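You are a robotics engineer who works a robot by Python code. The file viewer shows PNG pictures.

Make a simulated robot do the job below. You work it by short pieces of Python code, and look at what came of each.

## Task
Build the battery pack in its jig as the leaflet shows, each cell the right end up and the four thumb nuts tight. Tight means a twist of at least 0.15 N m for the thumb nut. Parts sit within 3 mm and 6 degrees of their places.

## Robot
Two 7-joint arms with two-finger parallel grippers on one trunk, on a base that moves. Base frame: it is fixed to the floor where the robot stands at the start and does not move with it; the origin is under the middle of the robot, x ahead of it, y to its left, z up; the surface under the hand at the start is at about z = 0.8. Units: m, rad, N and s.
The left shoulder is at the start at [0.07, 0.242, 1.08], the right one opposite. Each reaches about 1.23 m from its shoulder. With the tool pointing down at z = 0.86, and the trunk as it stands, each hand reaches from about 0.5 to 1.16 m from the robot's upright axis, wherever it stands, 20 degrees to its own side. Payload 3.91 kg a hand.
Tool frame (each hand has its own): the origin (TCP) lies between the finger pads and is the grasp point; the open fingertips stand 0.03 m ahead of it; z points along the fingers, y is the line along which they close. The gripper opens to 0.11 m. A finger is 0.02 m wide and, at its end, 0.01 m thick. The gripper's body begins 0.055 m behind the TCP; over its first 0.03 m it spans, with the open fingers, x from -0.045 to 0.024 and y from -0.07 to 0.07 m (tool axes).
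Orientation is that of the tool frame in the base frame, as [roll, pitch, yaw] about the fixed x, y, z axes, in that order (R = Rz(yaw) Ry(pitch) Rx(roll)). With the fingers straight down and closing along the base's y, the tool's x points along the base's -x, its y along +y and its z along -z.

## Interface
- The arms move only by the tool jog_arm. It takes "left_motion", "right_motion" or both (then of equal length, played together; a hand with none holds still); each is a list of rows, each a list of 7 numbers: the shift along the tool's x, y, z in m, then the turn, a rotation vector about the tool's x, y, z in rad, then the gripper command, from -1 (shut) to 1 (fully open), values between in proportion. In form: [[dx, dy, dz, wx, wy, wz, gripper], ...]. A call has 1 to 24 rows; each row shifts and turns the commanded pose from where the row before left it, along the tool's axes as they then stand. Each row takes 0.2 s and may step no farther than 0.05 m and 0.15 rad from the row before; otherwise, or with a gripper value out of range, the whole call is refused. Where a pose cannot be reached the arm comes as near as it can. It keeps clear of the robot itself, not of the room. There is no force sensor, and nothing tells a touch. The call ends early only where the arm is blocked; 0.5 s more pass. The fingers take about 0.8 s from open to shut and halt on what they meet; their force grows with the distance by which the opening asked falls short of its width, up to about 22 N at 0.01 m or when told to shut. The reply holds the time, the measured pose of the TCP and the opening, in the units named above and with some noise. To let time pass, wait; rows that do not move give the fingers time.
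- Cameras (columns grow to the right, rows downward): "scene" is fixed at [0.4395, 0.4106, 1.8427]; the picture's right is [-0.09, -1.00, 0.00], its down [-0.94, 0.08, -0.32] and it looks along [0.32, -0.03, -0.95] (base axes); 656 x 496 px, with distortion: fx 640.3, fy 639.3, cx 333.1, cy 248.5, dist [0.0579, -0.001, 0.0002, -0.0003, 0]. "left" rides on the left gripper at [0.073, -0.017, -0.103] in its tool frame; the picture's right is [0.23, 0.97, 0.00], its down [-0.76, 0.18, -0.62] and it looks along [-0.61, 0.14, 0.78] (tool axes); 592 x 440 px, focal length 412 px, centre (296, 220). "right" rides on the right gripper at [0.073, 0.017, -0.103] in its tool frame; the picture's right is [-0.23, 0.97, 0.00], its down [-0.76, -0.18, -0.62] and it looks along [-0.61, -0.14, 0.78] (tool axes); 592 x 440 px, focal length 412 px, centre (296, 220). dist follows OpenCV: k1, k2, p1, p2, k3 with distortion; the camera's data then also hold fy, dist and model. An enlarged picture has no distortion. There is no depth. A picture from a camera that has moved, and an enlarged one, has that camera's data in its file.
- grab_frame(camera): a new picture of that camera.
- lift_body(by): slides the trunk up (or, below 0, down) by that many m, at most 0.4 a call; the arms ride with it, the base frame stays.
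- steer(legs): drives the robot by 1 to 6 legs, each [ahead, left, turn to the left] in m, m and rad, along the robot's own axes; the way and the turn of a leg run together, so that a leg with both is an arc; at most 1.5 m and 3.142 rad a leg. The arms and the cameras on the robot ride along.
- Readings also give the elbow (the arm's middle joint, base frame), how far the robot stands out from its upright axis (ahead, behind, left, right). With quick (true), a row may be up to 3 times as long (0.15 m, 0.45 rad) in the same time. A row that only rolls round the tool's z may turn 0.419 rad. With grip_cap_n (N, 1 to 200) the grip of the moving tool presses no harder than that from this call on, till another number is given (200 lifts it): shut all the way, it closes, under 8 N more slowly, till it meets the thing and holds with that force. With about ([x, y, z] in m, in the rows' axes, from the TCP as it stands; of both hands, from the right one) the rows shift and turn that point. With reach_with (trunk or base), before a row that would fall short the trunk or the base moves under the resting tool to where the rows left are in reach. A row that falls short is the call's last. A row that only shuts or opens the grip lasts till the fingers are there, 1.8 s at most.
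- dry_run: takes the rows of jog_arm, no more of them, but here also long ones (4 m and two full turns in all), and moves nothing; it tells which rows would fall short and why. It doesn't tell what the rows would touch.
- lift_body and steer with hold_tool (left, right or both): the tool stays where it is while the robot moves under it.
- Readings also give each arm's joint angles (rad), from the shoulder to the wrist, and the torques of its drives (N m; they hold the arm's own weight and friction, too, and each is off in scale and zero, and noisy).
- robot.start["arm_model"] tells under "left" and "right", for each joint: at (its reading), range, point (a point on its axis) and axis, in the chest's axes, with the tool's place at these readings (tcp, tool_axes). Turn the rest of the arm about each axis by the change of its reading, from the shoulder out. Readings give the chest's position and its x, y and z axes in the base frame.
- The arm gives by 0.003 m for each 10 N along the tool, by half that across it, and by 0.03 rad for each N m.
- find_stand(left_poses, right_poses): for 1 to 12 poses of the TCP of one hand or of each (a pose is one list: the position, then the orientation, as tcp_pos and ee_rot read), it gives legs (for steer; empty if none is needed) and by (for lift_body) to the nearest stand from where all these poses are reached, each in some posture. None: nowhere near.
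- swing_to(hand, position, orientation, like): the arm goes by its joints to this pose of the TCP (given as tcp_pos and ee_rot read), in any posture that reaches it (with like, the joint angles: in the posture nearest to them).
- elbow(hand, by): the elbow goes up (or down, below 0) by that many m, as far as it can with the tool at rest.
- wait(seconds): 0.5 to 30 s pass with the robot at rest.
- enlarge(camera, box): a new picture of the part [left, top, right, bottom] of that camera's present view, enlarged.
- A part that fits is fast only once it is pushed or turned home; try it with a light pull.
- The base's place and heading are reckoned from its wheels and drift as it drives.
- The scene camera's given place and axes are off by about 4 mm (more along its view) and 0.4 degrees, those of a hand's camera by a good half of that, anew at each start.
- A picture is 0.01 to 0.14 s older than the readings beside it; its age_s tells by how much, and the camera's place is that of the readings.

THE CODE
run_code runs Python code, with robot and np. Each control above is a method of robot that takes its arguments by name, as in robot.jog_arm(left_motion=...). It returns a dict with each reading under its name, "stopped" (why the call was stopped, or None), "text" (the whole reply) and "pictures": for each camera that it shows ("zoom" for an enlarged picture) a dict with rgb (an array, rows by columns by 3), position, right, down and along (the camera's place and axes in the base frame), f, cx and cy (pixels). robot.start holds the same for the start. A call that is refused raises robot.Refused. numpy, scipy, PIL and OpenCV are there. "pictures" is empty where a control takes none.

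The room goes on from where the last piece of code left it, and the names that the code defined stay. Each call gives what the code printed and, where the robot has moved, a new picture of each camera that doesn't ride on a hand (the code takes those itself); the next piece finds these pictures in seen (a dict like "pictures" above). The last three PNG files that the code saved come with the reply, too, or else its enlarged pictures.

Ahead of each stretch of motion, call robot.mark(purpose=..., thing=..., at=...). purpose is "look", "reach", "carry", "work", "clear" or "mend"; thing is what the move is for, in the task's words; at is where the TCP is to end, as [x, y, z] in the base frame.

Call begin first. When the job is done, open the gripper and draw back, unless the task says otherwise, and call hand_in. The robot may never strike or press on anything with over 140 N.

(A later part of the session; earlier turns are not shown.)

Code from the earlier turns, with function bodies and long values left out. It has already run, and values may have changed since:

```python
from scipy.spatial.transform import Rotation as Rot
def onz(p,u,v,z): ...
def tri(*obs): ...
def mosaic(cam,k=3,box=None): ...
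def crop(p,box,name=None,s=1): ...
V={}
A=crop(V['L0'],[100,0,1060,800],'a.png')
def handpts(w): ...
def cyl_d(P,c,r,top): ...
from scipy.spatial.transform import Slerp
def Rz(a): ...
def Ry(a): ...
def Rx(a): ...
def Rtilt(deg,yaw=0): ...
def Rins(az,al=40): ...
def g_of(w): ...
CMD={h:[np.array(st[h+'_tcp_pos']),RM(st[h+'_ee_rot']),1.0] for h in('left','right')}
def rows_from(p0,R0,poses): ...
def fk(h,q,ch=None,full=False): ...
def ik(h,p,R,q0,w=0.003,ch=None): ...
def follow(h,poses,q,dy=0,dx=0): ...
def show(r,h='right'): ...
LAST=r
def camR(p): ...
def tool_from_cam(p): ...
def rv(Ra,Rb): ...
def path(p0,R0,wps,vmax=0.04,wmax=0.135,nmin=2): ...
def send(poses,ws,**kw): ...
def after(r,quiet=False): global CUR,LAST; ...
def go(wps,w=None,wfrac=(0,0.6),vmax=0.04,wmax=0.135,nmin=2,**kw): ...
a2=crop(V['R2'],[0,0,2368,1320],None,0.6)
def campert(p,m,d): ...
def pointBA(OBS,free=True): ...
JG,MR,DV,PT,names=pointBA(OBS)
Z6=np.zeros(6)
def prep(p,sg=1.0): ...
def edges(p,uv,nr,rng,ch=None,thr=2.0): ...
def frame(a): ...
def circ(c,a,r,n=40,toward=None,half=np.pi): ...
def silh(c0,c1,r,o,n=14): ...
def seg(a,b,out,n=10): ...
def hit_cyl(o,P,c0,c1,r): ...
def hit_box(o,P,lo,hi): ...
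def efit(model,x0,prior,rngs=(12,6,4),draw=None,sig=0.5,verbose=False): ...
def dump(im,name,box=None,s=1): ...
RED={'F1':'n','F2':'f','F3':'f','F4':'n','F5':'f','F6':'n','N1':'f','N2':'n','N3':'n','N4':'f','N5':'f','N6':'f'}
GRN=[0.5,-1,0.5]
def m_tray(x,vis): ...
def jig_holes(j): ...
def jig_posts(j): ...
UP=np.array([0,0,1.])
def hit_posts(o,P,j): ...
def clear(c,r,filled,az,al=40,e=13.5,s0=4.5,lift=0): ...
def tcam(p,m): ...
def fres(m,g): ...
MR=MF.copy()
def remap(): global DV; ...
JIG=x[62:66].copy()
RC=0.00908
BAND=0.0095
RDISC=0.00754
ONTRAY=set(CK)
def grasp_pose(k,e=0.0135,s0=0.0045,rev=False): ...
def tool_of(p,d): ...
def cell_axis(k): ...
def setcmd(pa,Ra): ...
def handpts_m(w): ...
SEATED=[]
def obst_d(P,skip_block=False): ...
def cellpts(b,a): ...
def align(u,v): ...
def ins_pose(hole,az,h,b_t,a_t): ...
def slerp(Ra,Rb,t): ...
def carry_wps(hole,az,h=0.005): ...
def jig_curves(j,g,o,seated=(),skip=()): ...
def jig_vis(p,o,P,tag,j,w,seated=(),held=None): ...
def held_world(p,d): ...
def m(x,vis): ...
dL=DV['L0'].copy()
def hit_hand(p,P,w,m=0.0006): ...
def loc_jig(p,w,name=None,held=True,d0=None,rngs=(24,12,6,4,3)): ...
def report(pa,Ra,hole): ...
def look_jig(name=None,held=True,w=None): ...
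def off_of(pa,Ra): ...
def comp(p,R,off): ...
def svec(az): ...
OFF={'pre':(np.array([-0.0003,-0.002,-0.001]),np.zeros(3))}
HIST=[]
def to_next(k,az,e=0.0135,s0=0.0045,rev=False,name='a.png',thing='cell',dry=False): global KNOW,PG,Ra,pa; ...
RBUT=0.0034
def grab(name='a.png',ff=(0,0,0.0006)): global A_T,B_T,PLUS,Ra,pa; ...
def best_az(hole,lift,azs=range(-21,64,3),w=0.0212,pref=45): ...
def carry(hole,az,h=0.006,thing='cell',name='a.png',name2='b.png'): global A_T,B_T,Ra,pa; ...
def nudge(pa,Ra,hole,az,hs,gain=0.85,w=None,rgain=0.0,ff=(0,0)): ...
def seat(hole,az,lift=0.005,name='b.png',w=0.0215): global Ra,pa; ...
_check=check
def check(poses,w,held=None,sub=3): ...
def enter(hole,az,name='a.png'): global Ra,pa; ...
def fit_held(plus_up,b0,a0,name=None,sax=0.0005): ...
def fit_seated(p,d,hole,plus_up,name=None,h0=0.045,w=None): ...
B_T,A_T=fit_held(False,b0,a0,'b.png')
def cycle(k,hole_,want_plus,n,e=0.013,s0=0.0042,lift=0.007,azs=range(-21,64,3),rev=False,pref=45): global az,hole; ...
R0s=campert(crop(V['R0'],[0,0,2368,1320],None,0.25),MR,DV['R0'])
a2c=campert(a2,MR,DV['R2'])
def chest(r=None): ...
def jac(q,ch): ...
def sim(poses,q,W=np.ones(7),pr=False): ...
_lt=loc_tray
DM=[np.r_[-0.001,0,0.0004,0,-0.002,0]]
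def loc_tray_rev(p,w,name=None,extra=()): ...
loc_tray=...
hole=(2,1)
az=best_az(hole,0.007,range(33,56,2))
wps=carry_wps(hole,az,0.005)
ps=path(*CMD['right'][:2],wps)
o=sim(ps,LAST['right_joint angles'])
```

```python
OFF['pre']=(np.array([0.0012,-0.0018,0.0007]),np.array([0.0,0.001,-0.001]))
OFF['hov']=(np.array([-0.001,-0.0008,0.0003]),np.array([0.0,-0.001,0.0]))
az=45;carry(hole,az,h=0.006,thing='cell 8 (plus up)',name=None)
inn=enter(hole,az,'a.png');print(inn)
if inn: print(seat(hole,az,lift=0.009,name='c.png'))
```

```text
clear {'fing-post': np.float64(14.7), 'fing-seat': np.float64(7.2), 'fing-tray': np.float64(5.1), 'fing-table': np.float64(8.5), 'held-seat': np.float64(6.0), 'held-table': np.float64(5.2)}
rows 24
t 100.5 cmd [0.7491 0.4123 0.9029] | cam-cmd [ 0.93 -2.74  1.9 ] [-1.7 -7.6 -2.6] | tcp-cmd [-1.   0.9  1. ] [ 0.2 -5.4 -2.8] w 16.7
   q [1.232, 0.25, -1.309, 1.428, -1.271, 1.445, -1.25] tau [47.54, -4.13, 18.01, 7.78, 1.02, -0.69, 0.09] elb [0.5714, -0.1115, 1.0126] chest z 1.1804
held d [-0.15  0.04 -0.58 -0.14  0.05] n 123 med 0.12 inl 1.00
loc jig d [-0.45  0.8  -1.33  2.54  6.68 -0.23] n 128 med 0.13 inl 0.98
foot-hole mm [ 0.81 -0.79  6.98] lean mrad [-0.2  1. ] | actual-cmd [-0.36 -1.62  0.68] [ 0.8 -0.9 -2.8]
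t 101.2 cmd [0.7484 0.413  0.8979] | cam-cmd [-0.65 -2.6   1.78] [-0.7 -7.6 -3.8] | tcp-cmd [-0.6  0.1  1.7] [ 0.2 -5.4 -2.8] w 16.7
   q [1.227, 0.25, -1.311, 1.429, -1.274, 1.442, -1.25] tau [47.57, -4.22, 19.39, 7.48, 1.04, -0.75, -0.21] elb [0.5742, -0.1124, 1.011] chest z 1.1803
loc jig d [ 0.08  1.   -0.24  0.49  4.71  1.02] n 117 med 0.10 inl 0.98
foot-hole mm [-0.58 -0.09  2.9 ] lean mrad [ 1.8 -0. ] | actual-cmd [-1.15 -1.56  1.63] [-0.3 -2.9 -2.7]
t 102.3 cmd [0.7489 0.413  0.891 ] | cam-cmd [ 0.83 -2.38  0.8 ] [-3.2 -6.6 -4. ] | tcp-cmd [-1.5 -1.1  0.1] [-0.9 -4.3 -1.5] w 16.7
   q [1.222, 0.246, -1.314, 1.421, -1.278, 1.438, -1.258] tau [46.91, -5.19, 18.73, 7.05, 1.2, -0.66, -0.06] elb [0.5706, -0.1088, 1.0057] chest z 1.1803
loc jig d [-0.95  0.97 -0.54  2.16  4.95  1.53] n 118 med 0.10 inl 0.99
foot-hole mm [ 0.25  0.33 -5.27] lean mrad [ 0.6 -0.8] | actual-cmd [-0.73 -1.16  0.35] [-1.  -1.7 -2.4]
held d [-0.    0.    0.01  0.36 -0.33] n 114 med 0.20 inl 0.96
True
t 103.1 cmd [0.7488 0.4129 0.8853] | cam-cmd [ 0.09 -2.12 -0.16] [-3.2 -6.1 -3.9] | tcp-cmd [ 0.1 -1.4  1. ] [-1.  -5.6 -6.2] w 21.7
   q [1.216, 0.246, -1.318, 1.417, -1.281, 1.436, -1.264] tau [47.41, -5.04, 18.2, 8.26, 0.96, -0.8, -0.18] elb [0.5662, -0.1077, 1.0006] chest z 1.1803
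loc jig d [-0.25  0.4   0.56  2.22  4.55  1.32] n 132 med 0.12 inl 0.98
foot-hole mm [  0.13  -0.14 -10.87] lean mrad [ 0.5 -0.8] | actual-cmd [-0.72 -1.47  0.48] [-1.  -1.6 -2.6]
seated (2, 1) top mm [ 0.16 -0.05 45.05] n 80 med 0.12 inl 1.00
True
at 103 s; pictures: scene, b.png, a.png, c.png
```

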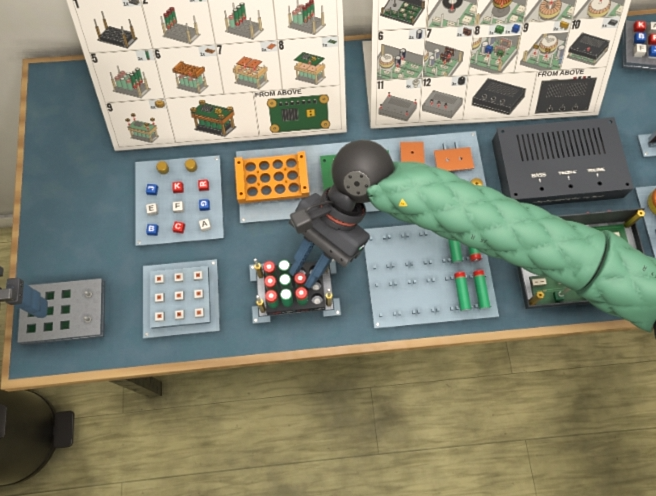

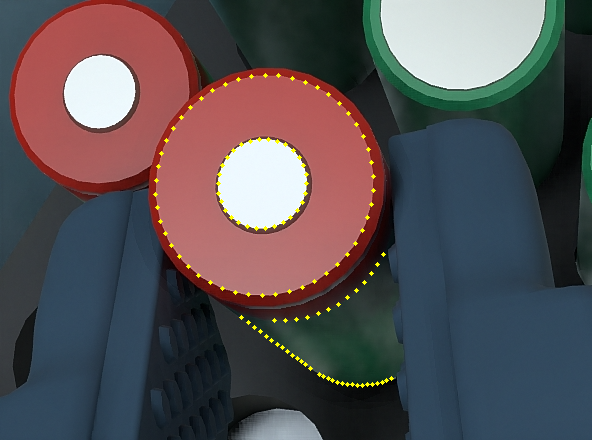

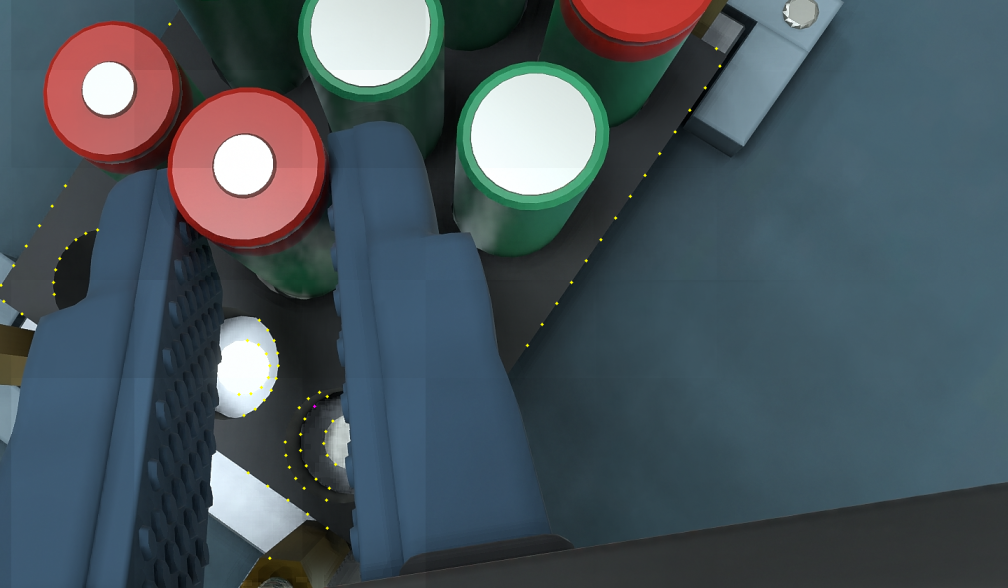

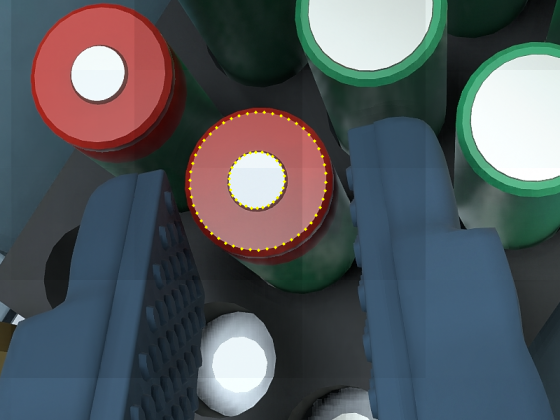

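```python
qL=campert(A,Z6,dL+np.array([1.0838,-0.6928,0.8219,2.7788,3.1259,-1.1969])/1000)
for uv in[(213,109),(831,244),(790,579)]: print(Rz(-JIG[3])@(onz(qL,*uv,JIG[2]-0.02)-JIG[:3])*1000)
_jc=jig_curves;BP=[0.041,0.0625]
def jig_curves(j,g,o,seated=(),skip=()):
    out=_jc(j,g,o,seated);R=Rz(j[3]);W=lambda u,v,h:np.array(j[:3])+R@np.array([u,v,h])
    for a in(1,-1):
        out.append((seg(W(-BP[0],a*BP[1],-0.02),W(BP[0],a*BP[1],-0.02),R@[0,a,0],24),('plate',0)))
    return out
_jv=jig_vis
def jig_vis(p,o,P,tag,j,w,seated=(),held=None):
    v=_jv(p,o,P,tag,j,w,seated,held)
    if tag[0]=='plate':
        R=Rz(j[3]);v&=~hit_box((o-j[:3])@R,(P-j[:3])@R,[-0.040,-0.049,-0.02],[0.040,0.049,0.0005])
    return v
```

```text
[-39.9926 -61.4259 -20.    ]
[-40.6376  61.9748 -20.    ]
[ 39.2457  62.1132 -20.    ]
at 103 s; pictures: none, as the robot has not moved
```

```python
views=[]
for v,w in(('H1',0.0168),):
    sv=list(SEATED);SEATED.clear();_b=BP[:];BP[:]=[0.04,0.062];loc_jig(V[v],w,None,False);SEATED.extend(sv);views.append((V[v],campert(V[v],MR,loc_jig.d),w))
def m(x,vis):
    out=[]
    for p,q,w in views:
        R=Rz(JIG[3]);W=lambda u,v,h:JIG[:3]+R@np.array([u,v,h]);cu=seg(W(-0.038,x[0],-0.02),W(0.038,x[0],-0.02),R@[0,1,0],40)
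        out.append((p,q,cu,[-1,-1,-1],jig_vis(p,q['position'],cu[0],('plate',0),JIG,w) if vis else None))
    return out
x,inf=efit(m,[0.062],lambda x:(x-0.062)/0.01,rngs=(8,4));print(x,inf['n'],inf['med']);BP[:]=[0.038,x[0]]
def look_jig(name=None,held=True,w=None):
    p=mosaic('right',4,[30,0,592,290]);look_jig.p=p
    return loc_jig(p,LAST['right_grip_width'] if w is None else w,name,held)
def fit_seated_img(name): pass
thing='cell 9 (plus up)'
to_next('F6',az,e=0.0122,s0=0.0032,thing=thing,name='a.png')
grab(name=None,ff=(-0.0001,0,-0.0002));assert PLUS
hole=(2,2)
for l in(0.007,0.012): az=best_az(hole,l,range(44,60,1))
```

```text
loc jig d [ 0.49 -0.04  1.38  3.31  4.09  1.47] n 196 med 0.14 inl 0.94
[0.0615] 21 0.034683318405419626
clear {'fing-post': np.float64(6.5), 'fing-seat': np.float64(1.6), 'fing-tray': np.float64(14.3)}
rows 16
t 106.9 cmd [0.7388 0.1288 0.8624] | cam-cmd [ 0.27 -3.28 -0.36] [ 1.5 -5.8 -6.3] | tcp-cmd [-0.2 -2.  -0.1] [ 1.1 -4.3 -4.9] w 21.7
   q [1.398, 0.75, -1.772, 2.14, -2.763, 1.33, -1.508] tau [35.84, -0.45, 17.33, 6.2, -0.51, -0.39, -0.01] elb [0.4814, -0.353, 1.0962] chest z 1.1744
loc tray d [ 1.58  0.02  0.27 -0.06  3.06  1.7 ] n 100 med 0.30 inl 0.89
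offset [ 1.85 -3.04 -0.47] [ 1.4 -2.7 -4.6] vs plan [ 0.65 -1.24 -1.17]
t 108.2 cmd [0.7502 0.1302 0.8398] | cam-cmd [-0.68 -0.81 -0.29] [ 3.6 -3.6 -5.3] | tcp-cmd [-0.5  0.1  0.7] [ 2.  -2.2 -6.1] w 16.8
   q [1.375, 0.735, -1.78, 2.098, -2.784, 1.304, -1.504] tau [37.61, 1.03, 18.02, 6.62, -0.57, -0.13, 0.1] elb [0.4845, -0.3486, 1.0881] chest z 1.1743
loc tray d [-2.71 -1.5   1.5   0.22  5.28  0.58] n 54 med 0.35 inl 0.83
vs plan [-5.18  0.8   1.22] [ 2.8  3.6 -1.5]
B_T [-29.0409  -0.1     73.038 ] [-0.6455 -0.001   0.7638] plus up True w 0.0168
lift 0.007 az54: 2.9/3.2/46 az55: 3.4/2.9/46 az56: 3.9/2.5/46 az53: 2.4/3.5/45
lift 0.012 az57: 4.5/5.0/51 az58: 5.0/4.7/51 az59: 5.4/4.4/51 az56: 3.9/5.2/50
at 108 s; pictures: scene, a.png
```

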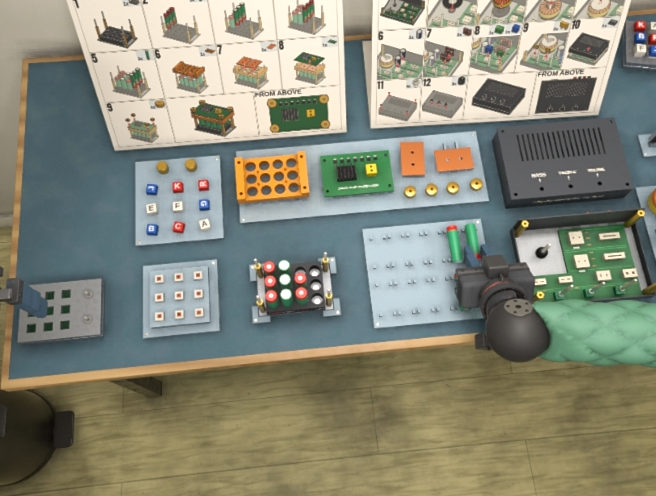

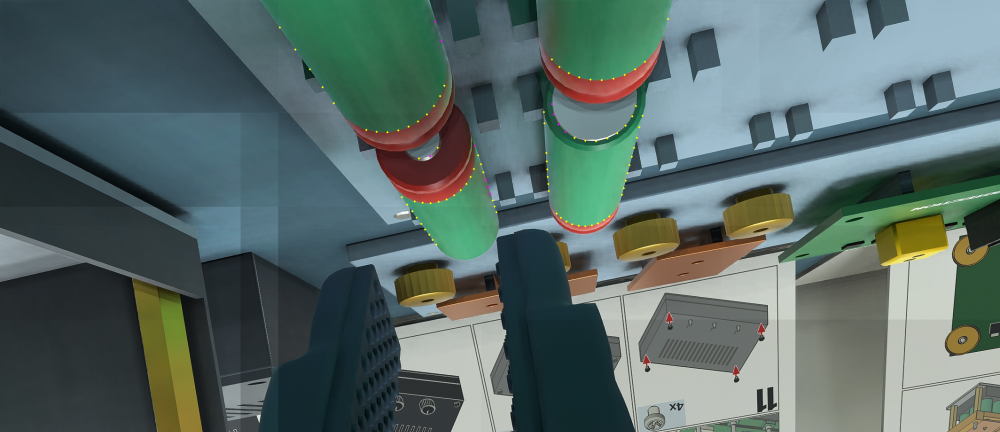

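```python
dump(loc_tray.im,'a.png',None,0.55)
pa,Ra=tool_of(grab.p,np.r_[0.0016,0,0.0004,0.0005,0.004,0]);print('by reading',np.round((pa-PG[0])*1000,2))
```

```text
by reading [-0.87  2.23  0.28]
at 108 s; pictures: a.png
```

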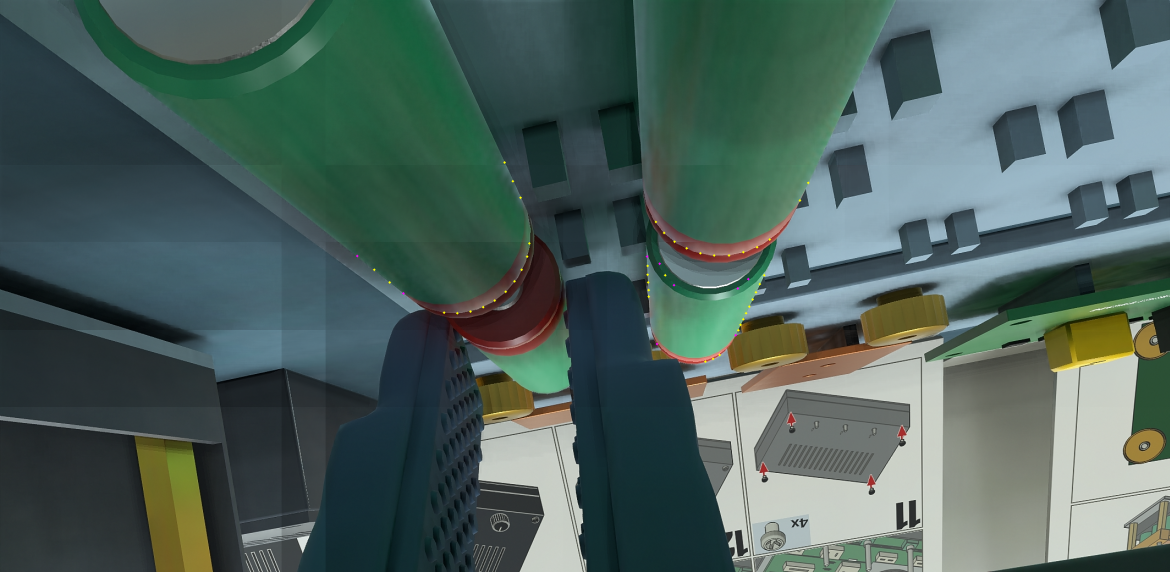

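```python
def loc_tray(p,w,name=None,extra=(),dm=np.r_[0.0016,0,0.0004,0.0005,0.004,0]):
    def m(d,vis):
        q=campert(p,MR,d);o=q['position'];out=[]
        for k in ks:
            c,a=cell_axis(k);sg=1 if RED[k]=='f' else -1;pl=c+sg*a*0.0325;mi=c-sg*a*0.0325;ms=(o-c)@a*sg<0
            cur=[(silh(mi+sg*a*0.003,pl-sg*a*0.012,RC,o,10),GRN),(circ(pl-sg*a*BAND,a,RC,12,o-c,0.9),[1,-1,0] if ms else [-1,1,0])]
            cur.append((circ(mi,a,RDISC,24),None) if ms else (circ(pl,a,RBUT,10),None))
            for cu,ch in cur:
                v=None
                if vis:
                    v=~hit_hand(p,cu[0],w)&((cu[0]-o)@q['along']>0.07)
                    for k2 in set(ks)-{k}:
                        c2,a2_=cell_axis(k2);v&=~hit_cyl(o,cu[0],c2-a2_*0.033,c2+a2_*0.033,RC+0.0008)
                out.append((p,q,cu,ch,v))
        return out
    ks=sorted(set(ONTRAY)|set(extra));sc=p['f']/1646
    d,inf=efit(m,dm,lambda d:(d-dm)/np.r_[[0.0007]*3,[0.0012]*3],rngs=(28*sc,14*sc,6*sc,4))
    print('loc tray d',np.round(d*1000,2),'n',inf['n'],'med %.2f inl %.2f'%(inf['med'],inf['inl']))
    loc_tray.d=d;loc_tray.im=inf['ims'][0]
    if name: dump(inf['ims'][0],name,None,min(1,1000/p['rgb'].shape[1]))
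    assert inf['inl']>0.65
    return tool_of(p,d)
pa,Ra=loc_tray(grab.p,0.0182);print('vs plan',np.round((pa-PG[0])*1000,2))
c,ax=cell_axis('F6');B_T=Ra.T@(c+0.0320*ax-pa);A_T=Ra.T@ax;B_T[1]=-0.0001;A_T[1]=-0.001;print(B_T)
for l in(0.007,0.011): az=best_az(hole,l,range(44,60,1))
```

```text
loc tray d [ 2.19 -1.27  1.13 -0.05  1.61 -1.25] n 73 med 0.41 inl 0.88
vs plan [-0.27  0.8   1.32]
[-0.0252 -0.0001  0.0691]
lift 0.007 az55: 3.4/3.0/42 az54: 2.9/3.3/42 az56: 3.9/2.7/42 az53: 2.4/3.7/41
lift 0.011 az55: 3.4/3.0/45 az54: 2.9/3.3/45 az56: 3.9/2.7/45 az53: 2.4/3.7/44
at 108 s; pictures: none, as the robot has not moved
```

```python
az=55
robot.mark(purpose='carry',thing=thing,at=[float(v) for v in ins_pose(hole,az,-0.014,B_T,A_T)[0]])
p0,R0=CMD['right'][:2];r=go([(p0+0.03*UP,R0)],nmin=3)
b_,a_=fit_held(True,B_T,A_T,'a.png');print(b_,a_)
```

```text
t 109.2 cmd [0.7502 0.1302 0.8698] | cam-cmd [-0.79 -2.34  0.61] [ 5.8 -3.9 -6.5] | tcp-cmd [-0.4 -0.6  1. ] [ 2.  -2.2 -6.1] w 16.8
   q [1.408, 0.744, -1.759, 2.122, -2.737, 1.323, -1.525] tau [39.27, -0.55, 18.55, 6.24, -0.74, -0.21, -0.02] elb [0.4814, -0.3524, 1.1008] chest z 1.1743
held d [-0.37  0.12 -0.04  0.07 -0.52] n 84 med 0.14 inl 0.90
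[-0.0251 -0.0006  0.0691] [-0.6374 -0.0108  0.7704]
at 109 s; pictures: scene, a.png
```

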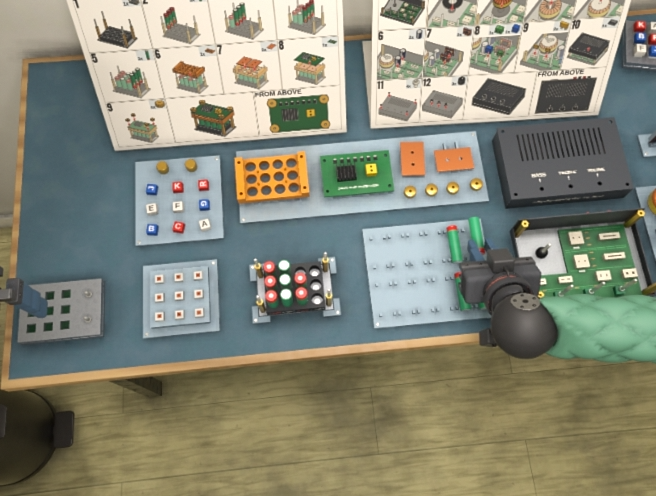

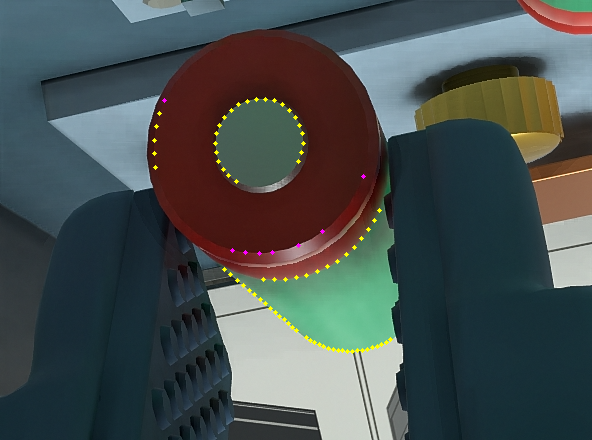

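```python
B_T,A_T=b_,a_
_cw=carry_wps
def carry_wps(hole,az,h=0.005):
    w=_cw(hole,az,h);p0,R0=CMD['right'][:2];w[0]=(p0+0.012*UP,R0);return w
try: carry(hole,az,h=0.006,thing=thing,name='a.png')
finally: carry_wps=_cw
best_az(hole,0.009,[az])
inn=enter(hole,az,'a.png');print(inn)
if inn: print(seat(hole,az,lift=0.008,name='c.png'))
```

```text
clear {'fing-post': np.float64(5.1), 'fing-seat': np.float64(11.9), 'held-post': np.float64(8.1), 'held-seat': np.float64(5.7)}
rows 17
t 113.0 cmd [0.7775 0.4141 0.9039] | cam-cmd [-0.06 -1.97 -0.31] [-1.5 -4.6 -4.3] | tcp-cmd [-0.2 -1.2 -0.6] [-0.  -4.2 -6.5] w 16.7
   q [1.276, 0.185, -1.34, 1.281, -1.222, 1.559, -1.466] tau [49.99, -6.36, 18.66, 6.69, 1.01, -0.7, -0.13] elb [0.5848, -0.0761, 1.0347] chest z 1.181
held d [-0.03 -0.08  0.32  0.58  0.47] n 123 med 0.15 inl 1.00
loc jig d [ 0.1   0.46  0.51  1.72  5.39 -0.6 ] n 158 med 0.11 inl 0.99
foot-hole mm [-0.58  1.06  5.29] lean mrad [-4.6 11.7] | actual-cmd [-0.65 -1.28  0.27] [ 0.2  0.8 -4.9]
lift 0.009 az55: 3.4/2.8/44
t 113.8 cmd [0.7781 0.4131 0.9006] | cam-cmd [ 0.86 -2.16  0.35] [-1.9 -6.6 -5.1] | tcp-cmd [-0.6 -2.2 -0. ] [-0.  -4.2 -6.5] w 16.7
   q [1.274, 0.187, -1.342, 1.278, -1.223, 1.559, -1.471] tau [49.46, -4.56, 17.95, 7.49, 1.09, -0.56, -0.16] elb [0.5842, -0.0752, 1.0346] chest z 1.181
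loc jig d [-0.7   0.2   0.6   2.04  5.18 -0.14] n 154 med 0.11 inl 0.99
foot-hole mm [ 0.25 -0.32  2.7 ] lean mrad [-2.4 11.6] | actual-cmd [-0.5  -1.7   1.02] [ 0.1 -1.4 -5.2]
t 114.7 cmd [0.7778 0.4134 0.8939] | cam-cmd [-0.08 -3.69  1.06] [-1.7 -6.2 -5.5] | tcp-cmd [ 0.1 -0.6  0.5] [-0.  -4.2 -6.5] w 16.7
   q [1.267, 0.185, -1.344, 1.276, -1.227, 1.553, -1.477] tau [49.47, -6.67, 16.99, 7.04, 0.93, -0.39, -0.22] elb [0.584, -0.0776, 1.0256] chest z 1.181
loc jig d [-0.19  1.78  0.11  1.75  4.95  0.71] n 159 med 0.11 inl 0.99
foot-hole mm [-0.37 -0.07 -3.78] lean mrad [-2.5 11.5] | actual-cmd [-0.88 -1.71  1.24] [ 0.  -1.3 -4.8]
held d [ 0.   -0.    0.09  0.55 -0.46] n 124 med 0.29 inl 0.94
True
t 115.8 cmd [0.778  0.4135 0.8857] | cam-cmd [-1.74 -1.61  1.03] [-1.7 -3.3 -6.2] | tcp-cmd [0.6 0.3 0.5] [-1.3 -3.3 -5.2] w 21.7
   q [1.26, 0.182, -1.349, 1.269, -1.232, 1.55, -1.484] tau [47.6, -3.62, 17.84, 8.34, 1.1, -0.85, -0.12] elb [0.5845, -0.0752, 1.0257] chest z 1.181
loc jig d [ 1.54  0.77 -0.15  1.08  3.27  1.53] n 158 med 0.11 inl 1.00
foot-hole mm [  0.01   0.9  -12.3 ] lean mrad [-3.8 10.9] | actual-cmd [-0.6  -0.73  0.92] [-0.6  0.  -4.7]
seated (2, 2) top mm [ 0.61  0.42 45.07] n 80 med 0.10 inl 1.00
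True
at 116 s; pictures: scene, b.png, a.png, c.png
```

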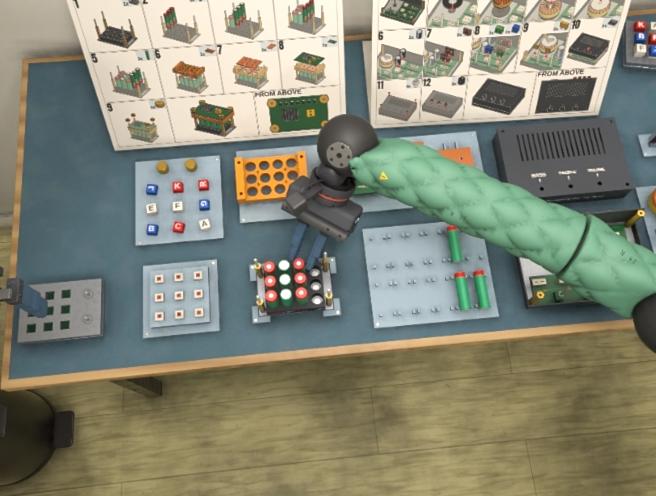

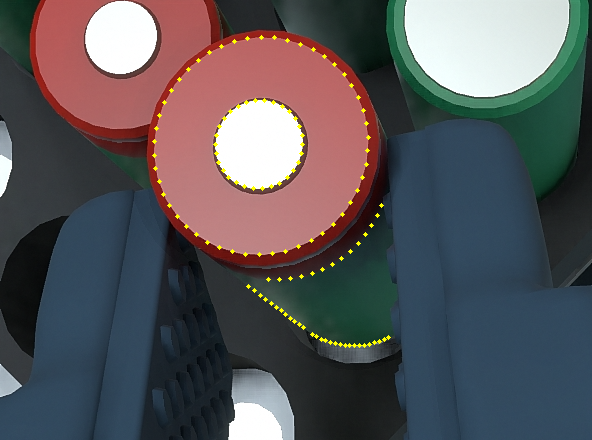

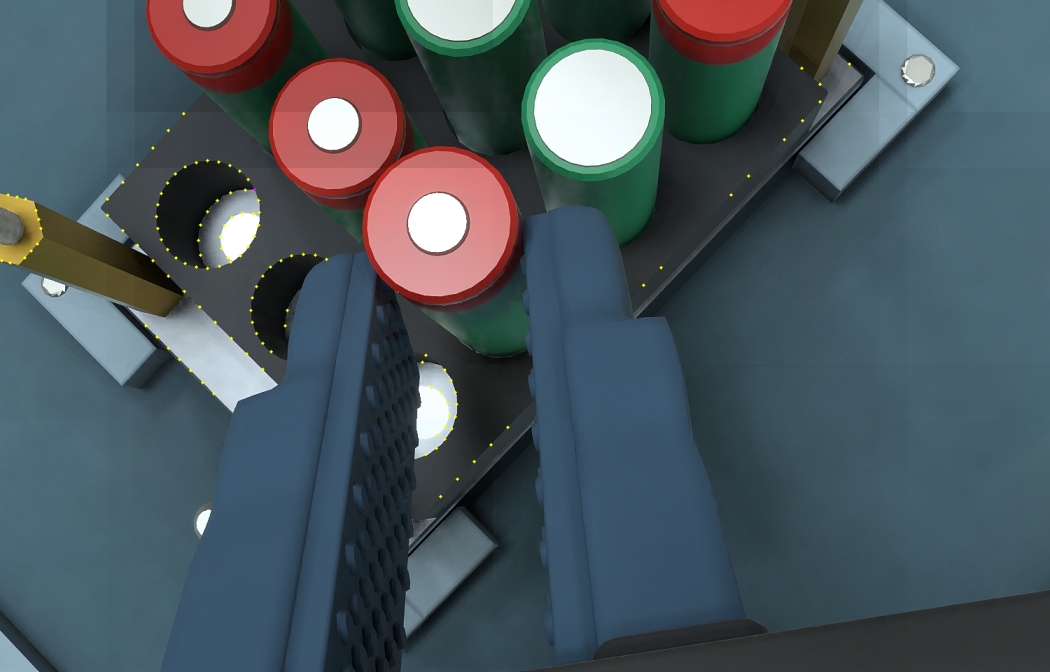

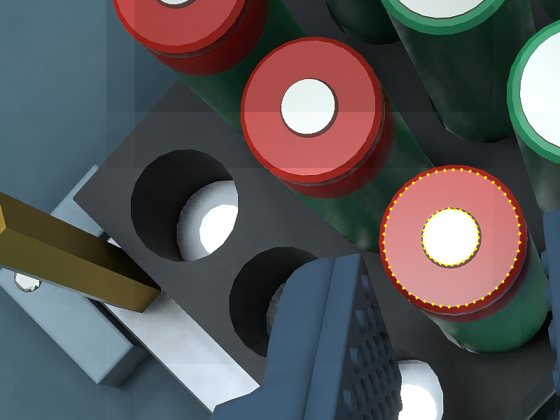

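```python
def grab(name='a.png',ff=(0,0,0.0)):
    global B_T,A_T,pa,Ra,PLUS
    pg,Rg,a=PG;o=OFF['pre'];pt,Rt=comp(pg,Rg,(o[0]+np.array(ff),o[1]*0.7));p0,R0,w0=CMD['right']
    poses=path(p0,R0,[(pt,Rt)],nmin=3)+[(pt,Rt)]*2
    r=send(poses,[w0]*(len(poses)-1)+[0.0]);ONTRAY.discard(KNOW)
    p=mosaic('right',4,[60,0,592,260]);grab.p=p
    pa,Ra=loc_tray(p,0.0172,name,extra=[KNOW]);o=off_of(pa,Ra);HIST.append(('grasp',KNOW,o));print('vs plan',np.round((pa-pg)*1000,2),np.round(rv(Ra,Rg)*1000,1))
    c,ax=cell_axis(KNOW);ax=ax*np.sign(ax@a);B_T=Ra.T@(c+0.0320*ax-pa);A_T=Ra.T@ax;B_T[1]=-0.0001;A_T[1]=-0.001;PLUS=(RED[KNOW]=='n')==(ax[0]>0)
    print('B_T',B_T*1000,A_T,'plus up',PLUS,'w',r['right_grip_width'])
OFF['hov']=(np.array([-0.0008,-0.0012,0.0006]),np.array([0.0,-0.001,-0.003]))
OFF['pre']=(np.array([0.0015,-0.0022,0.0004]),np.array([0.001,-0.001,-0.003]))
thing='cell 10 (minus up)'
to_next('N5',az,e=0.0128,s0=0.004,thing=thing,name=None)
grab(name='a.png',ff=(-0.0001,0.0003,-0.0001));assert not PLUS
hole=(3,0)
for l in(0.006,0.010): az=best_az(hole,l,range(-30,6,2),pref=0)
ps=path(*CMD['right'][:2],carry_wps(hole,az,-0.012));o=sim(ps,LAST['right_joint angles']);print(len(ps),o[len(o)//2],o[-1])
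```

```text
clear {'fing-post': np.float64(2.9), 'fing-seat': np.float64(1.5), 'fing-tray': np.float64(13.4)}
rows 16
t 119.5 cmd [0.6545 0.1606 0.8619] | cam-cmd [ 0.13  0.46 -0.72] [-0.9 -6.1  0.5] | tcp-cmd [-0.7 -0.2  0.5] [-2.5 -5.4 -2.4] w 21.7
   q [1.41, 0.693, -1.859, 2.279, -2.815, 1.484, -1.374] tau [35.92, -0.76, 14.66, 6.03, -0.35, -0.4, -0.14] elb [0.4999, -0.3289, 1.1011] chest z 1.1852
loc tray d [ 1.26 -1.52  0.52  1.07  2.86 -2.83] n 122 med 0.23 inl 0.99
offset [ 1.32 -1.4  -0.58] [ 0.2 -3.2 -2.3] vs plan [-0.18  0.8  -0.98]
t 120.9 cmd [0.6667 0.1596 0.839 ] | cam-cmd [-0.58 -0.98  0.5 ] [-2.4 -6.4  0.2] | tcp-cmd [-0.8 -0.2  0.7] [-2.1 -4.6  0.5] w 16.8
   q [1.388, 0.689, -1.871, 2.234, -2.841, 1.443, -1.374] tau [32.43, 3.11, 14.49, 5.69, -0.21, 0.29, -0.04] elb [0.4966, -0.3261, 1.0959] chest z 1.1845
loc tray d [ 2.54  0.28  0.45 -2.42  3.57 -0.95] n 79 med 0.28 inl 0.97
vs plan [0.68 0.26 1.21] [-5.  -0.6  0.9]
B_T [-24.8889  -0.1     67.3027] [-0.6424 -0.001   0.7664] plus up False w 0.0168
lift 0.006 az-18: 4.5/11.1/46 az-16: 4.4/11.5/46 az-20: 3.8/10.7/46 az-14: 3.7/11.9/46
lift 0.01 az-16: 4.6/11.5/49 az-18: 4.7/11.1/49 az-20: 4.1/10.7/49 az-14: 4.0/11.9/49
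22 (array([ 1.2969,  0.5414, -1.3179,  2.0557, -2.0128,  1.4864, -0.595 ]), array([ 0.5334, -0.261 ,  1.0641]), array([0.6213, 0.2225, 1.1593])) (array([ 0.9839,  0.4125, -1.1651,  1.8895, -2.0517,  1.1549,  0.0027]), array([ 0.4993, -0.1985,  0.9158]), array([0.663 , 0.2585, 1.0381]))
at 121 s; pictures: scene, a.png
```

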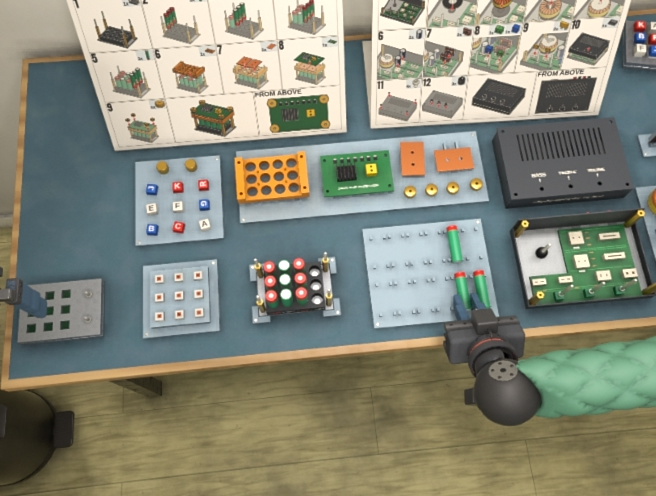

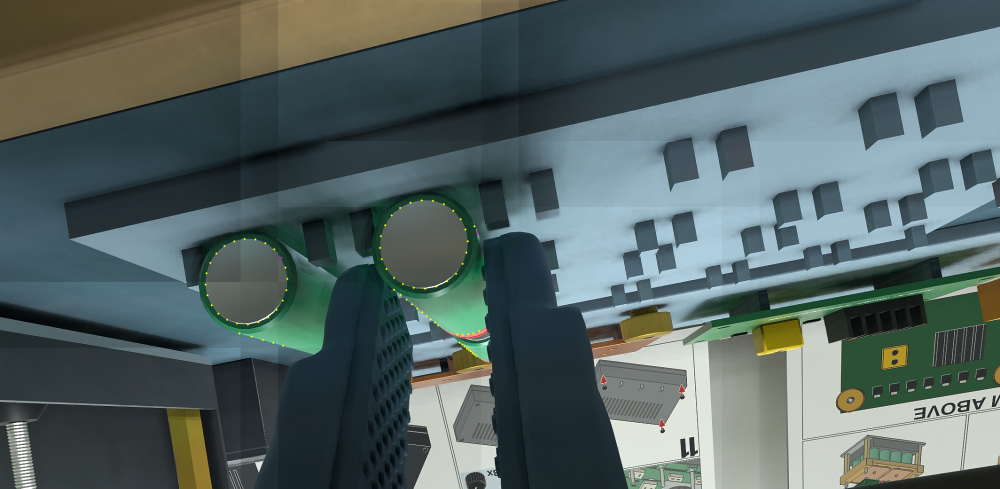

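```python
az=-17;carry(hole,az,h=0.006,thing=thing,name='a.png')
inn=enter(hole,az,'a.png');print(inn)
if inn: print(seat(hole,az,lift=0.008,name=None))
```

```text
clear {'fing-post': np.float64(6.6), 'fing-tray': np.float64(4.0), 'fing-table': np.float64(11.3), 'held-post': np.float64(4.8), 'held-seat': np.float64(5.9), 'held-tray': np.float64(14.2), 'held-table': np.float64(5.0)}
rows 22
t 125.7 cmd [0.7031 0.3803 0.9023] | cam-cmd [ 1.21 -0.88 -0.05] [-0.3 -8.4 -2.3] | tcp-cmd [1.9 1.1 1. ] [-2.8 -8.4 -2.5] w 16.8
   q [0.983, 0.405, -1.136, 1.909, -2.075, 1.185, 0.026] tau [40.15, -2.15, 16.56, 11.79, 0.39, -1.09, -0.11] elb [0.4995, -0.1929, 0.9161] chest z 1.185
held d [ 0.02 -0.08  0.11  0.09 -0.12] n 103 med 0.16 inl 1.00
loc jig d [-0.07  0.15  1.08  3.08  1.59  1.29] n 178 med 0.10 inl 0.98
foot-hole mm [1.98 1.17 6.49] lean mrad [5.5 4.1] | actual-cmd [ 0.93 -0.36  1.09] [ 2.8 -6.8 -1. ]
t 126.5 cmd [0.7013 0.3793 0.8978] | cam-cmd [ 0.15 -0.29  0.74] [-1.4 -6.6 -0.9] | tcp-cmd [0.  0.8 0.8] [-2.8 -8.4 -4.5] w 16.8
   q [0.977, 0.408, -1.14, 1.913, -2.079, 1.182, 0.026] tau [39.27, -3.07, 17.0, 11.27, 0.37, -1.12, 0.0] elb [0.4976, -0.1957, 0.9127] chest z 1.1849
loc jig d [-0.01 -0.46  0.02  2.94  0.1  -0.05] n 170 med 0.11 inl 0.99
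foot-hole mm [-0.62  0.02  1.68] lean mrad [5.2 2.8] | actual-cmd [ 0.13 -0.38  0.8 ] [ 1.6 -6.5 -1. ]
t 127.5 cmd [0.7018 0.3793 0.8921] | cam-cmd [ 0.16 -1.74  1.59] [-2.7 -7.6 -1.7] | tcp-cmd [-1.5 -0.2  1.8] [-2.8 -8.4 -4.5] w 16.8
   q [0.97, 0.41, -1.141, 1.911, -2.084, 1.175, 0.023] tau [39.92, -2.26, 16.38, 10.02, 0.36, -0.94, -0.05] elb [0.4968, -0.1972, 0.9115] chest z 1.185
loc jig d [-0.39  0.54 -0.58  4.84  1.01  1.14] n 175 med 0.10 inl 0.99
foot-hole mm [-0.6  -0.19 -3.7 ] lean mrad [5.3 3.4] | actual-cmd [-0.37 -0.61  1.09] [ 2.1 -6.6 -0.6]
held d [ 0.01 -0.01  0.08  0.4  -0.28] n 103 med 0.22 inl 0.90
True
t 128.5 cmd [0.7021 0.3794 0.8838] | cam-cmd [-0.88 -1.57 -0.09] [-3.  -5.8 -0.9] | tcp-cmd [-1.  -0.7  0.4] [-4.1 -5.6 -1.6] w 21.5
   q [0.962, 0.41, -1.147, 1.904, -2.089, 1.166, 0.016] tau [37.89, -0.67, 16.86, 11.59, 0.17, -1.23, -0.07] elb [0.4961, -0.1963, 0.9083] chest z 1.185
loc jig d [0.76 0.35 0.18 4.   1.05 0.48] n 178 med 0.10 inl 1.00
foot-hole mm [ -0.32  -0.29 -12.97] lean mrad [3.5 2.3] | actual-cmd [-0.26 -0.73  0.16] [ 1.  -4.7 -0.5]
seated (3, 0) top mm [ 0.21  0.36 44.62] n 60 med 0.15 inl 1.00
True
at 129 s; pictures: scene, b.png, a.png
```

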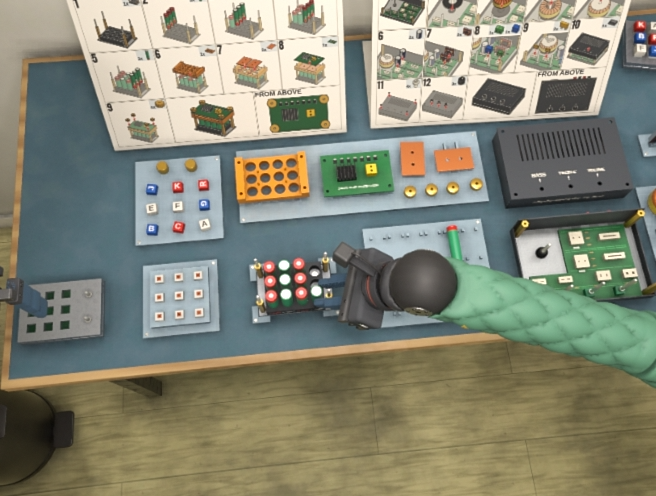

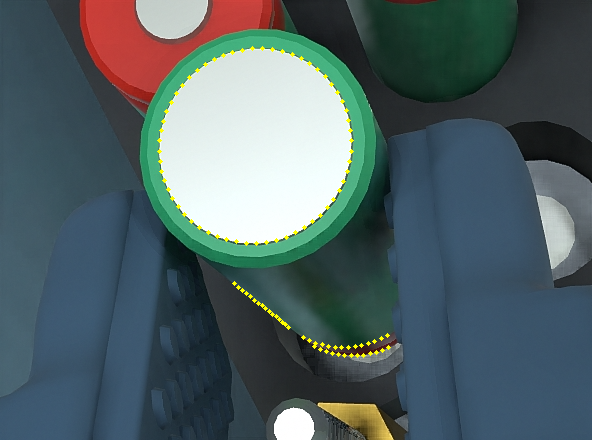

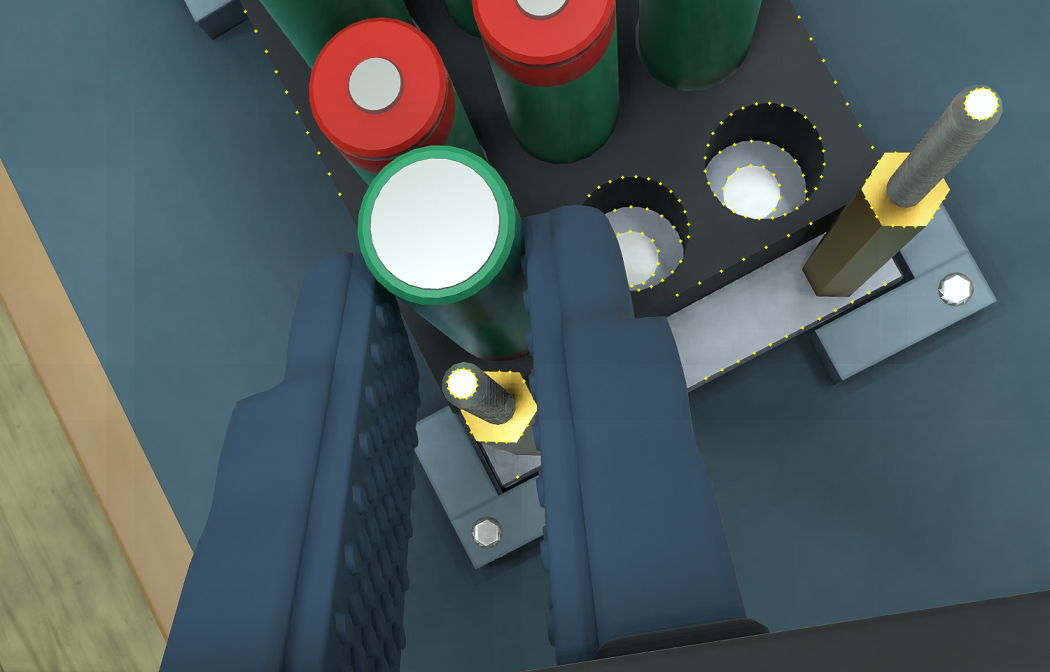

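```python
OFF['hov']=(np.array([-0.0005,-0.0010,0.0007]),np.array([0.0,-0.002,-0.002]))
thing='cell 11 (minus up)'
to_next('N6',az,e=0.0126,s0=0.0038,thing=thing,name=None)
grab(name='a.png',ff=(-0.0001,0.0003,0.0001));assert not PLUS
hole=(3,1)
for l in(0.006,0.010): az=best_az(hole,l,range(36,60,1),pref=50)
```

```text
clear {'fing-post': np.float64(5.0), 'fing-seat': np.float64(1.3), 'fing-tray': np.float64(14.8)}
rows 20
t 133.0 cmd [0.6548 0.1277 0.8631] | cam-cmd [-0.32 -0.81 -0.27] [ 1.5 -2.5 -4.9] | tcp-cmd [-1.3 -0.1 -1. ] [ 0.6 -2.5 -4.9] w 21.5
   q [1.379, 0.773, -1.822, 2.304, -2.826, 1.45, -1.422] tau [33.83, 1.58, 15.82, 7.54, -0.34, -0.38, -0.07] elb [0.4672, -0.3654, 1.0936] chest z 1.1827
loc tray d [ 0.79 -0.67  0.16  0.14  2.74 -0.83] n 96 med 0.21 inl 1.00
offset [ 0.44 -1.58 -0.45] [ 1.6  0.2 -5.8] vs plan [-0.89 -0.18  0.12]
t 134.3 cmd [0.6677 0.1277 0.8389] | cam-cmd [-0.3  -0.96 -0.68] [ 0.3 -4.9  2.6] | tcp-cmd [-1.1 -0.4  0.9] [ 1.6 -4.2  4.3] w 16.7
   q [1.356, 0.766, -1.836, 2.257, -2.862, 1.407, -1.426] tau [32.92, 1.66, 17.09, 7.2, -0.35, 0.13, -0.14] elb [0.4694, -0.3626, 1.0857] chest z 1.1827
loc tray d [ 1.29 -0.09  1.51  3.23  1.42 -2.15] n 68 med 0.29 inl 0.99
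vs plan [ 0.6  -0.01  0.95] [ 2.4 -3.7  4.5]
B_T [-24.9072  -0.1     67.5524] [-0.6399 -0.001   0.7684] plus up False w 0.0167
lift 0.006 az51: 3.7/3.4/36 az50: 3.1/3.7/36 az52: 4.3/3.1/36 az53: 4.9/2.8/36
lift 0.01 az51: 3.7/3.4/39 az50: 3.1/3.7/39 az52: 4.3/3.1/39 az53: 4.9/2.8/39
at 134 s; pictures: scene, a.png
```

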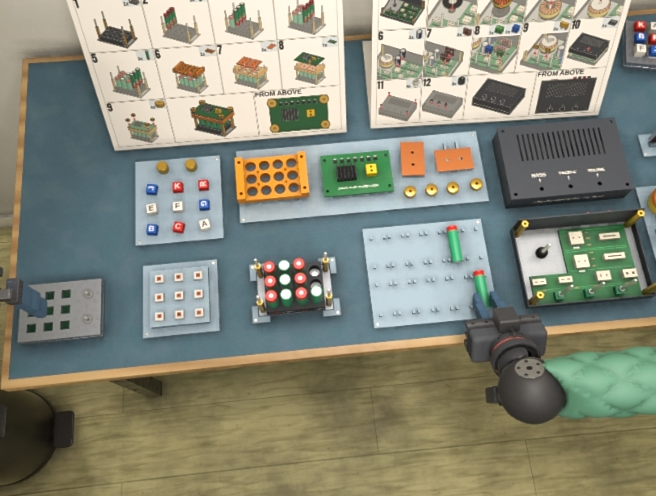

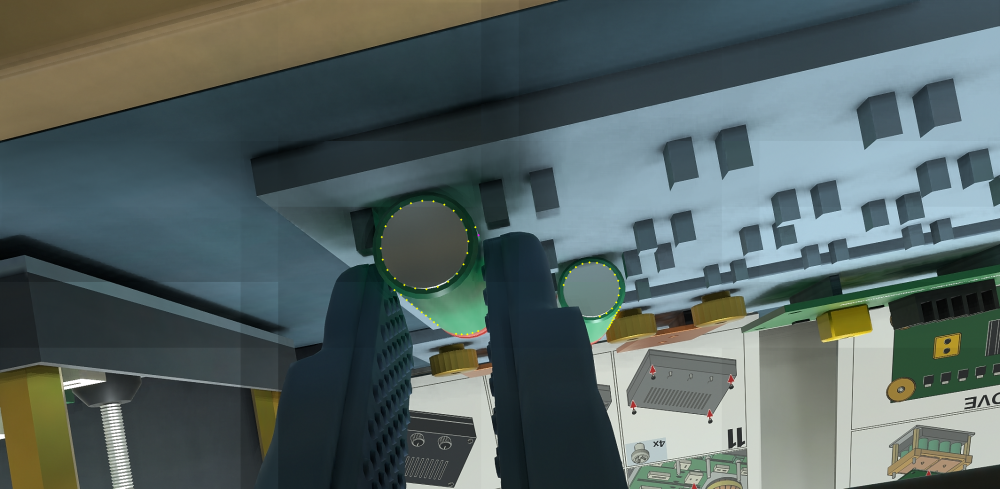

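```python
az=54;carry(hole,az,h=0.006,thing=thing,name='a.png')
inn=enter(hole,az,'a.png');print(inn)
if inn: print(seat(hole,az,lift=0.008,name=None))
```

```text
clear {'fing-post': np.float64(4.5), 'fing-seat': np.float64(6.2), 'fing-table': np.float64(11.4), 'held-seat': np.float64(5.7), 'held-table': np.float64(5.1)}
rows 17
t 138.2 cmd [0.7533 0.3894 0.9025] | cam-cmd [ 0.27 -0.63 -0.05] [-3.5 -8.5  0.4] | tcp-cmd [-0.2  0.4  0.2] [-3.1 -5.2  1.5] w 16.7
   q [1.271, 0.251, -1.361, 1.384, -1.208, 1.527, -1.421] tau [47.16, -4.08, 18.36, 6.45, 1.11, -0.45, -0.2] elb [0.58, -0.111, 1.0333] chest z 1.1838
held d [ 0.04 -0.08  0.32  0.22 -0.01] n 100 med 0.19 inl 1.00
loc jig d [ 0.13  0.43 -0.8   1.06  9.39  1.23] n 99 med 0.23 inl 0.95
foot-hole mm [-0.71  0.8   4.31] lean mrad [-4.7 -0. ] | actual-cmd [-0.77 -0.08 -0.7 ] [-2.4  0.9  1.6]
t 138.7 cmd [0.7539 0.3886 0.9002] | cam-cmd [-0.29 -0.47 -0.42] [-4.2 -7.6 -0.6] | tcp-cmd [-0.9 -1.3  1. ] [-3.1 -5.2  1.5] w 16.7
   q [1.269, 0.251, -1.363, 1.382, -1.208, 1.527, -1.424] tau [48.94, -4.77, 18.66, 7.09, 1.28, -0.56, -0.12] elb [0.5792, -0.1128, 1.0298] chest z 1.1838
loc jig d [-0.23 -0.12  0.95  0.89  6.78  1.83] n 97 med 0.20 inl 0.98
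foot-hole mm [-0.53 -0.4   3.29] lean mrad [-3.  -0.8] | actual-cmd [-1.35 -0.51  0.63] [-3.3 -0.8  1.2]
t 139.8 cmd [0.7544 0.389  0.8929] | cam-cmd [-1.   -1.54  0.7 ] [-4.4 -5.5 -0.7] | tcp-cmd [-0.9 -0.5 -0.3] [-4.4 -4.3  0.7] w 16.7
   q [1.262, 0.25, -1.367, 1.375, -1.211, 1.525, -1.431] tau [48.36, -4.43, 17.89, 6.23, 0.68, -0.44, 0.17] elb [0.576, -0.1113, 1.0287] chest z 1.1838
loc jig d [ 1.16  0.57 -0.68  1.19  8.17  2.78] n 92 med 0.26 inl 0.95
foot-hole mm [ 0.17 -0.43 -4.41] lean mrad [-6.4 -0.8] | actual-cmd [-0.85 -0.87  0.15] [-3.2  2.7  2.1]
held d [ 0.03 -0.02  0.17  0.49 -0.4 ] n 99 med 0.17 inl 0.90
True
t 140.8 cmd [0.7543 0.3892 0.8853] | cam-cmd [ 0.26 -1.2  -0.5 ] [ 4.  -6.9 -0.4] | tcp-cmd [ 0.5  0.  -0.7] [ 3.1 -6.  -0.1] w 21.7
   q [1.253, 0.251, -1.367, 1.374, -1.216, 1.517, -1.44] tau [47.55, -6.28, 18.86, 7.31, 1.0, -0.4, 0.02] elb [0.5753, -0.11, 1.0227] chest z 1.1838
loc jig d [-0.24  0.19  0.48 -0.28  7.8   2.08] n 106 med 0.31 inl 0.91
foot-hole mm [  0.12   0.05 -11.97] lean mrad [-4.7  6.1] | actual-cmd [-0.94 -1.08  0.12] [3.7 0.9 1.7]
seated (3, 1) top mm [ 0.33 -0.06 44.56] n 60 med 0.13 inl 1.00
True
at 141 s; pictures: scene, b.png, a.png
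```

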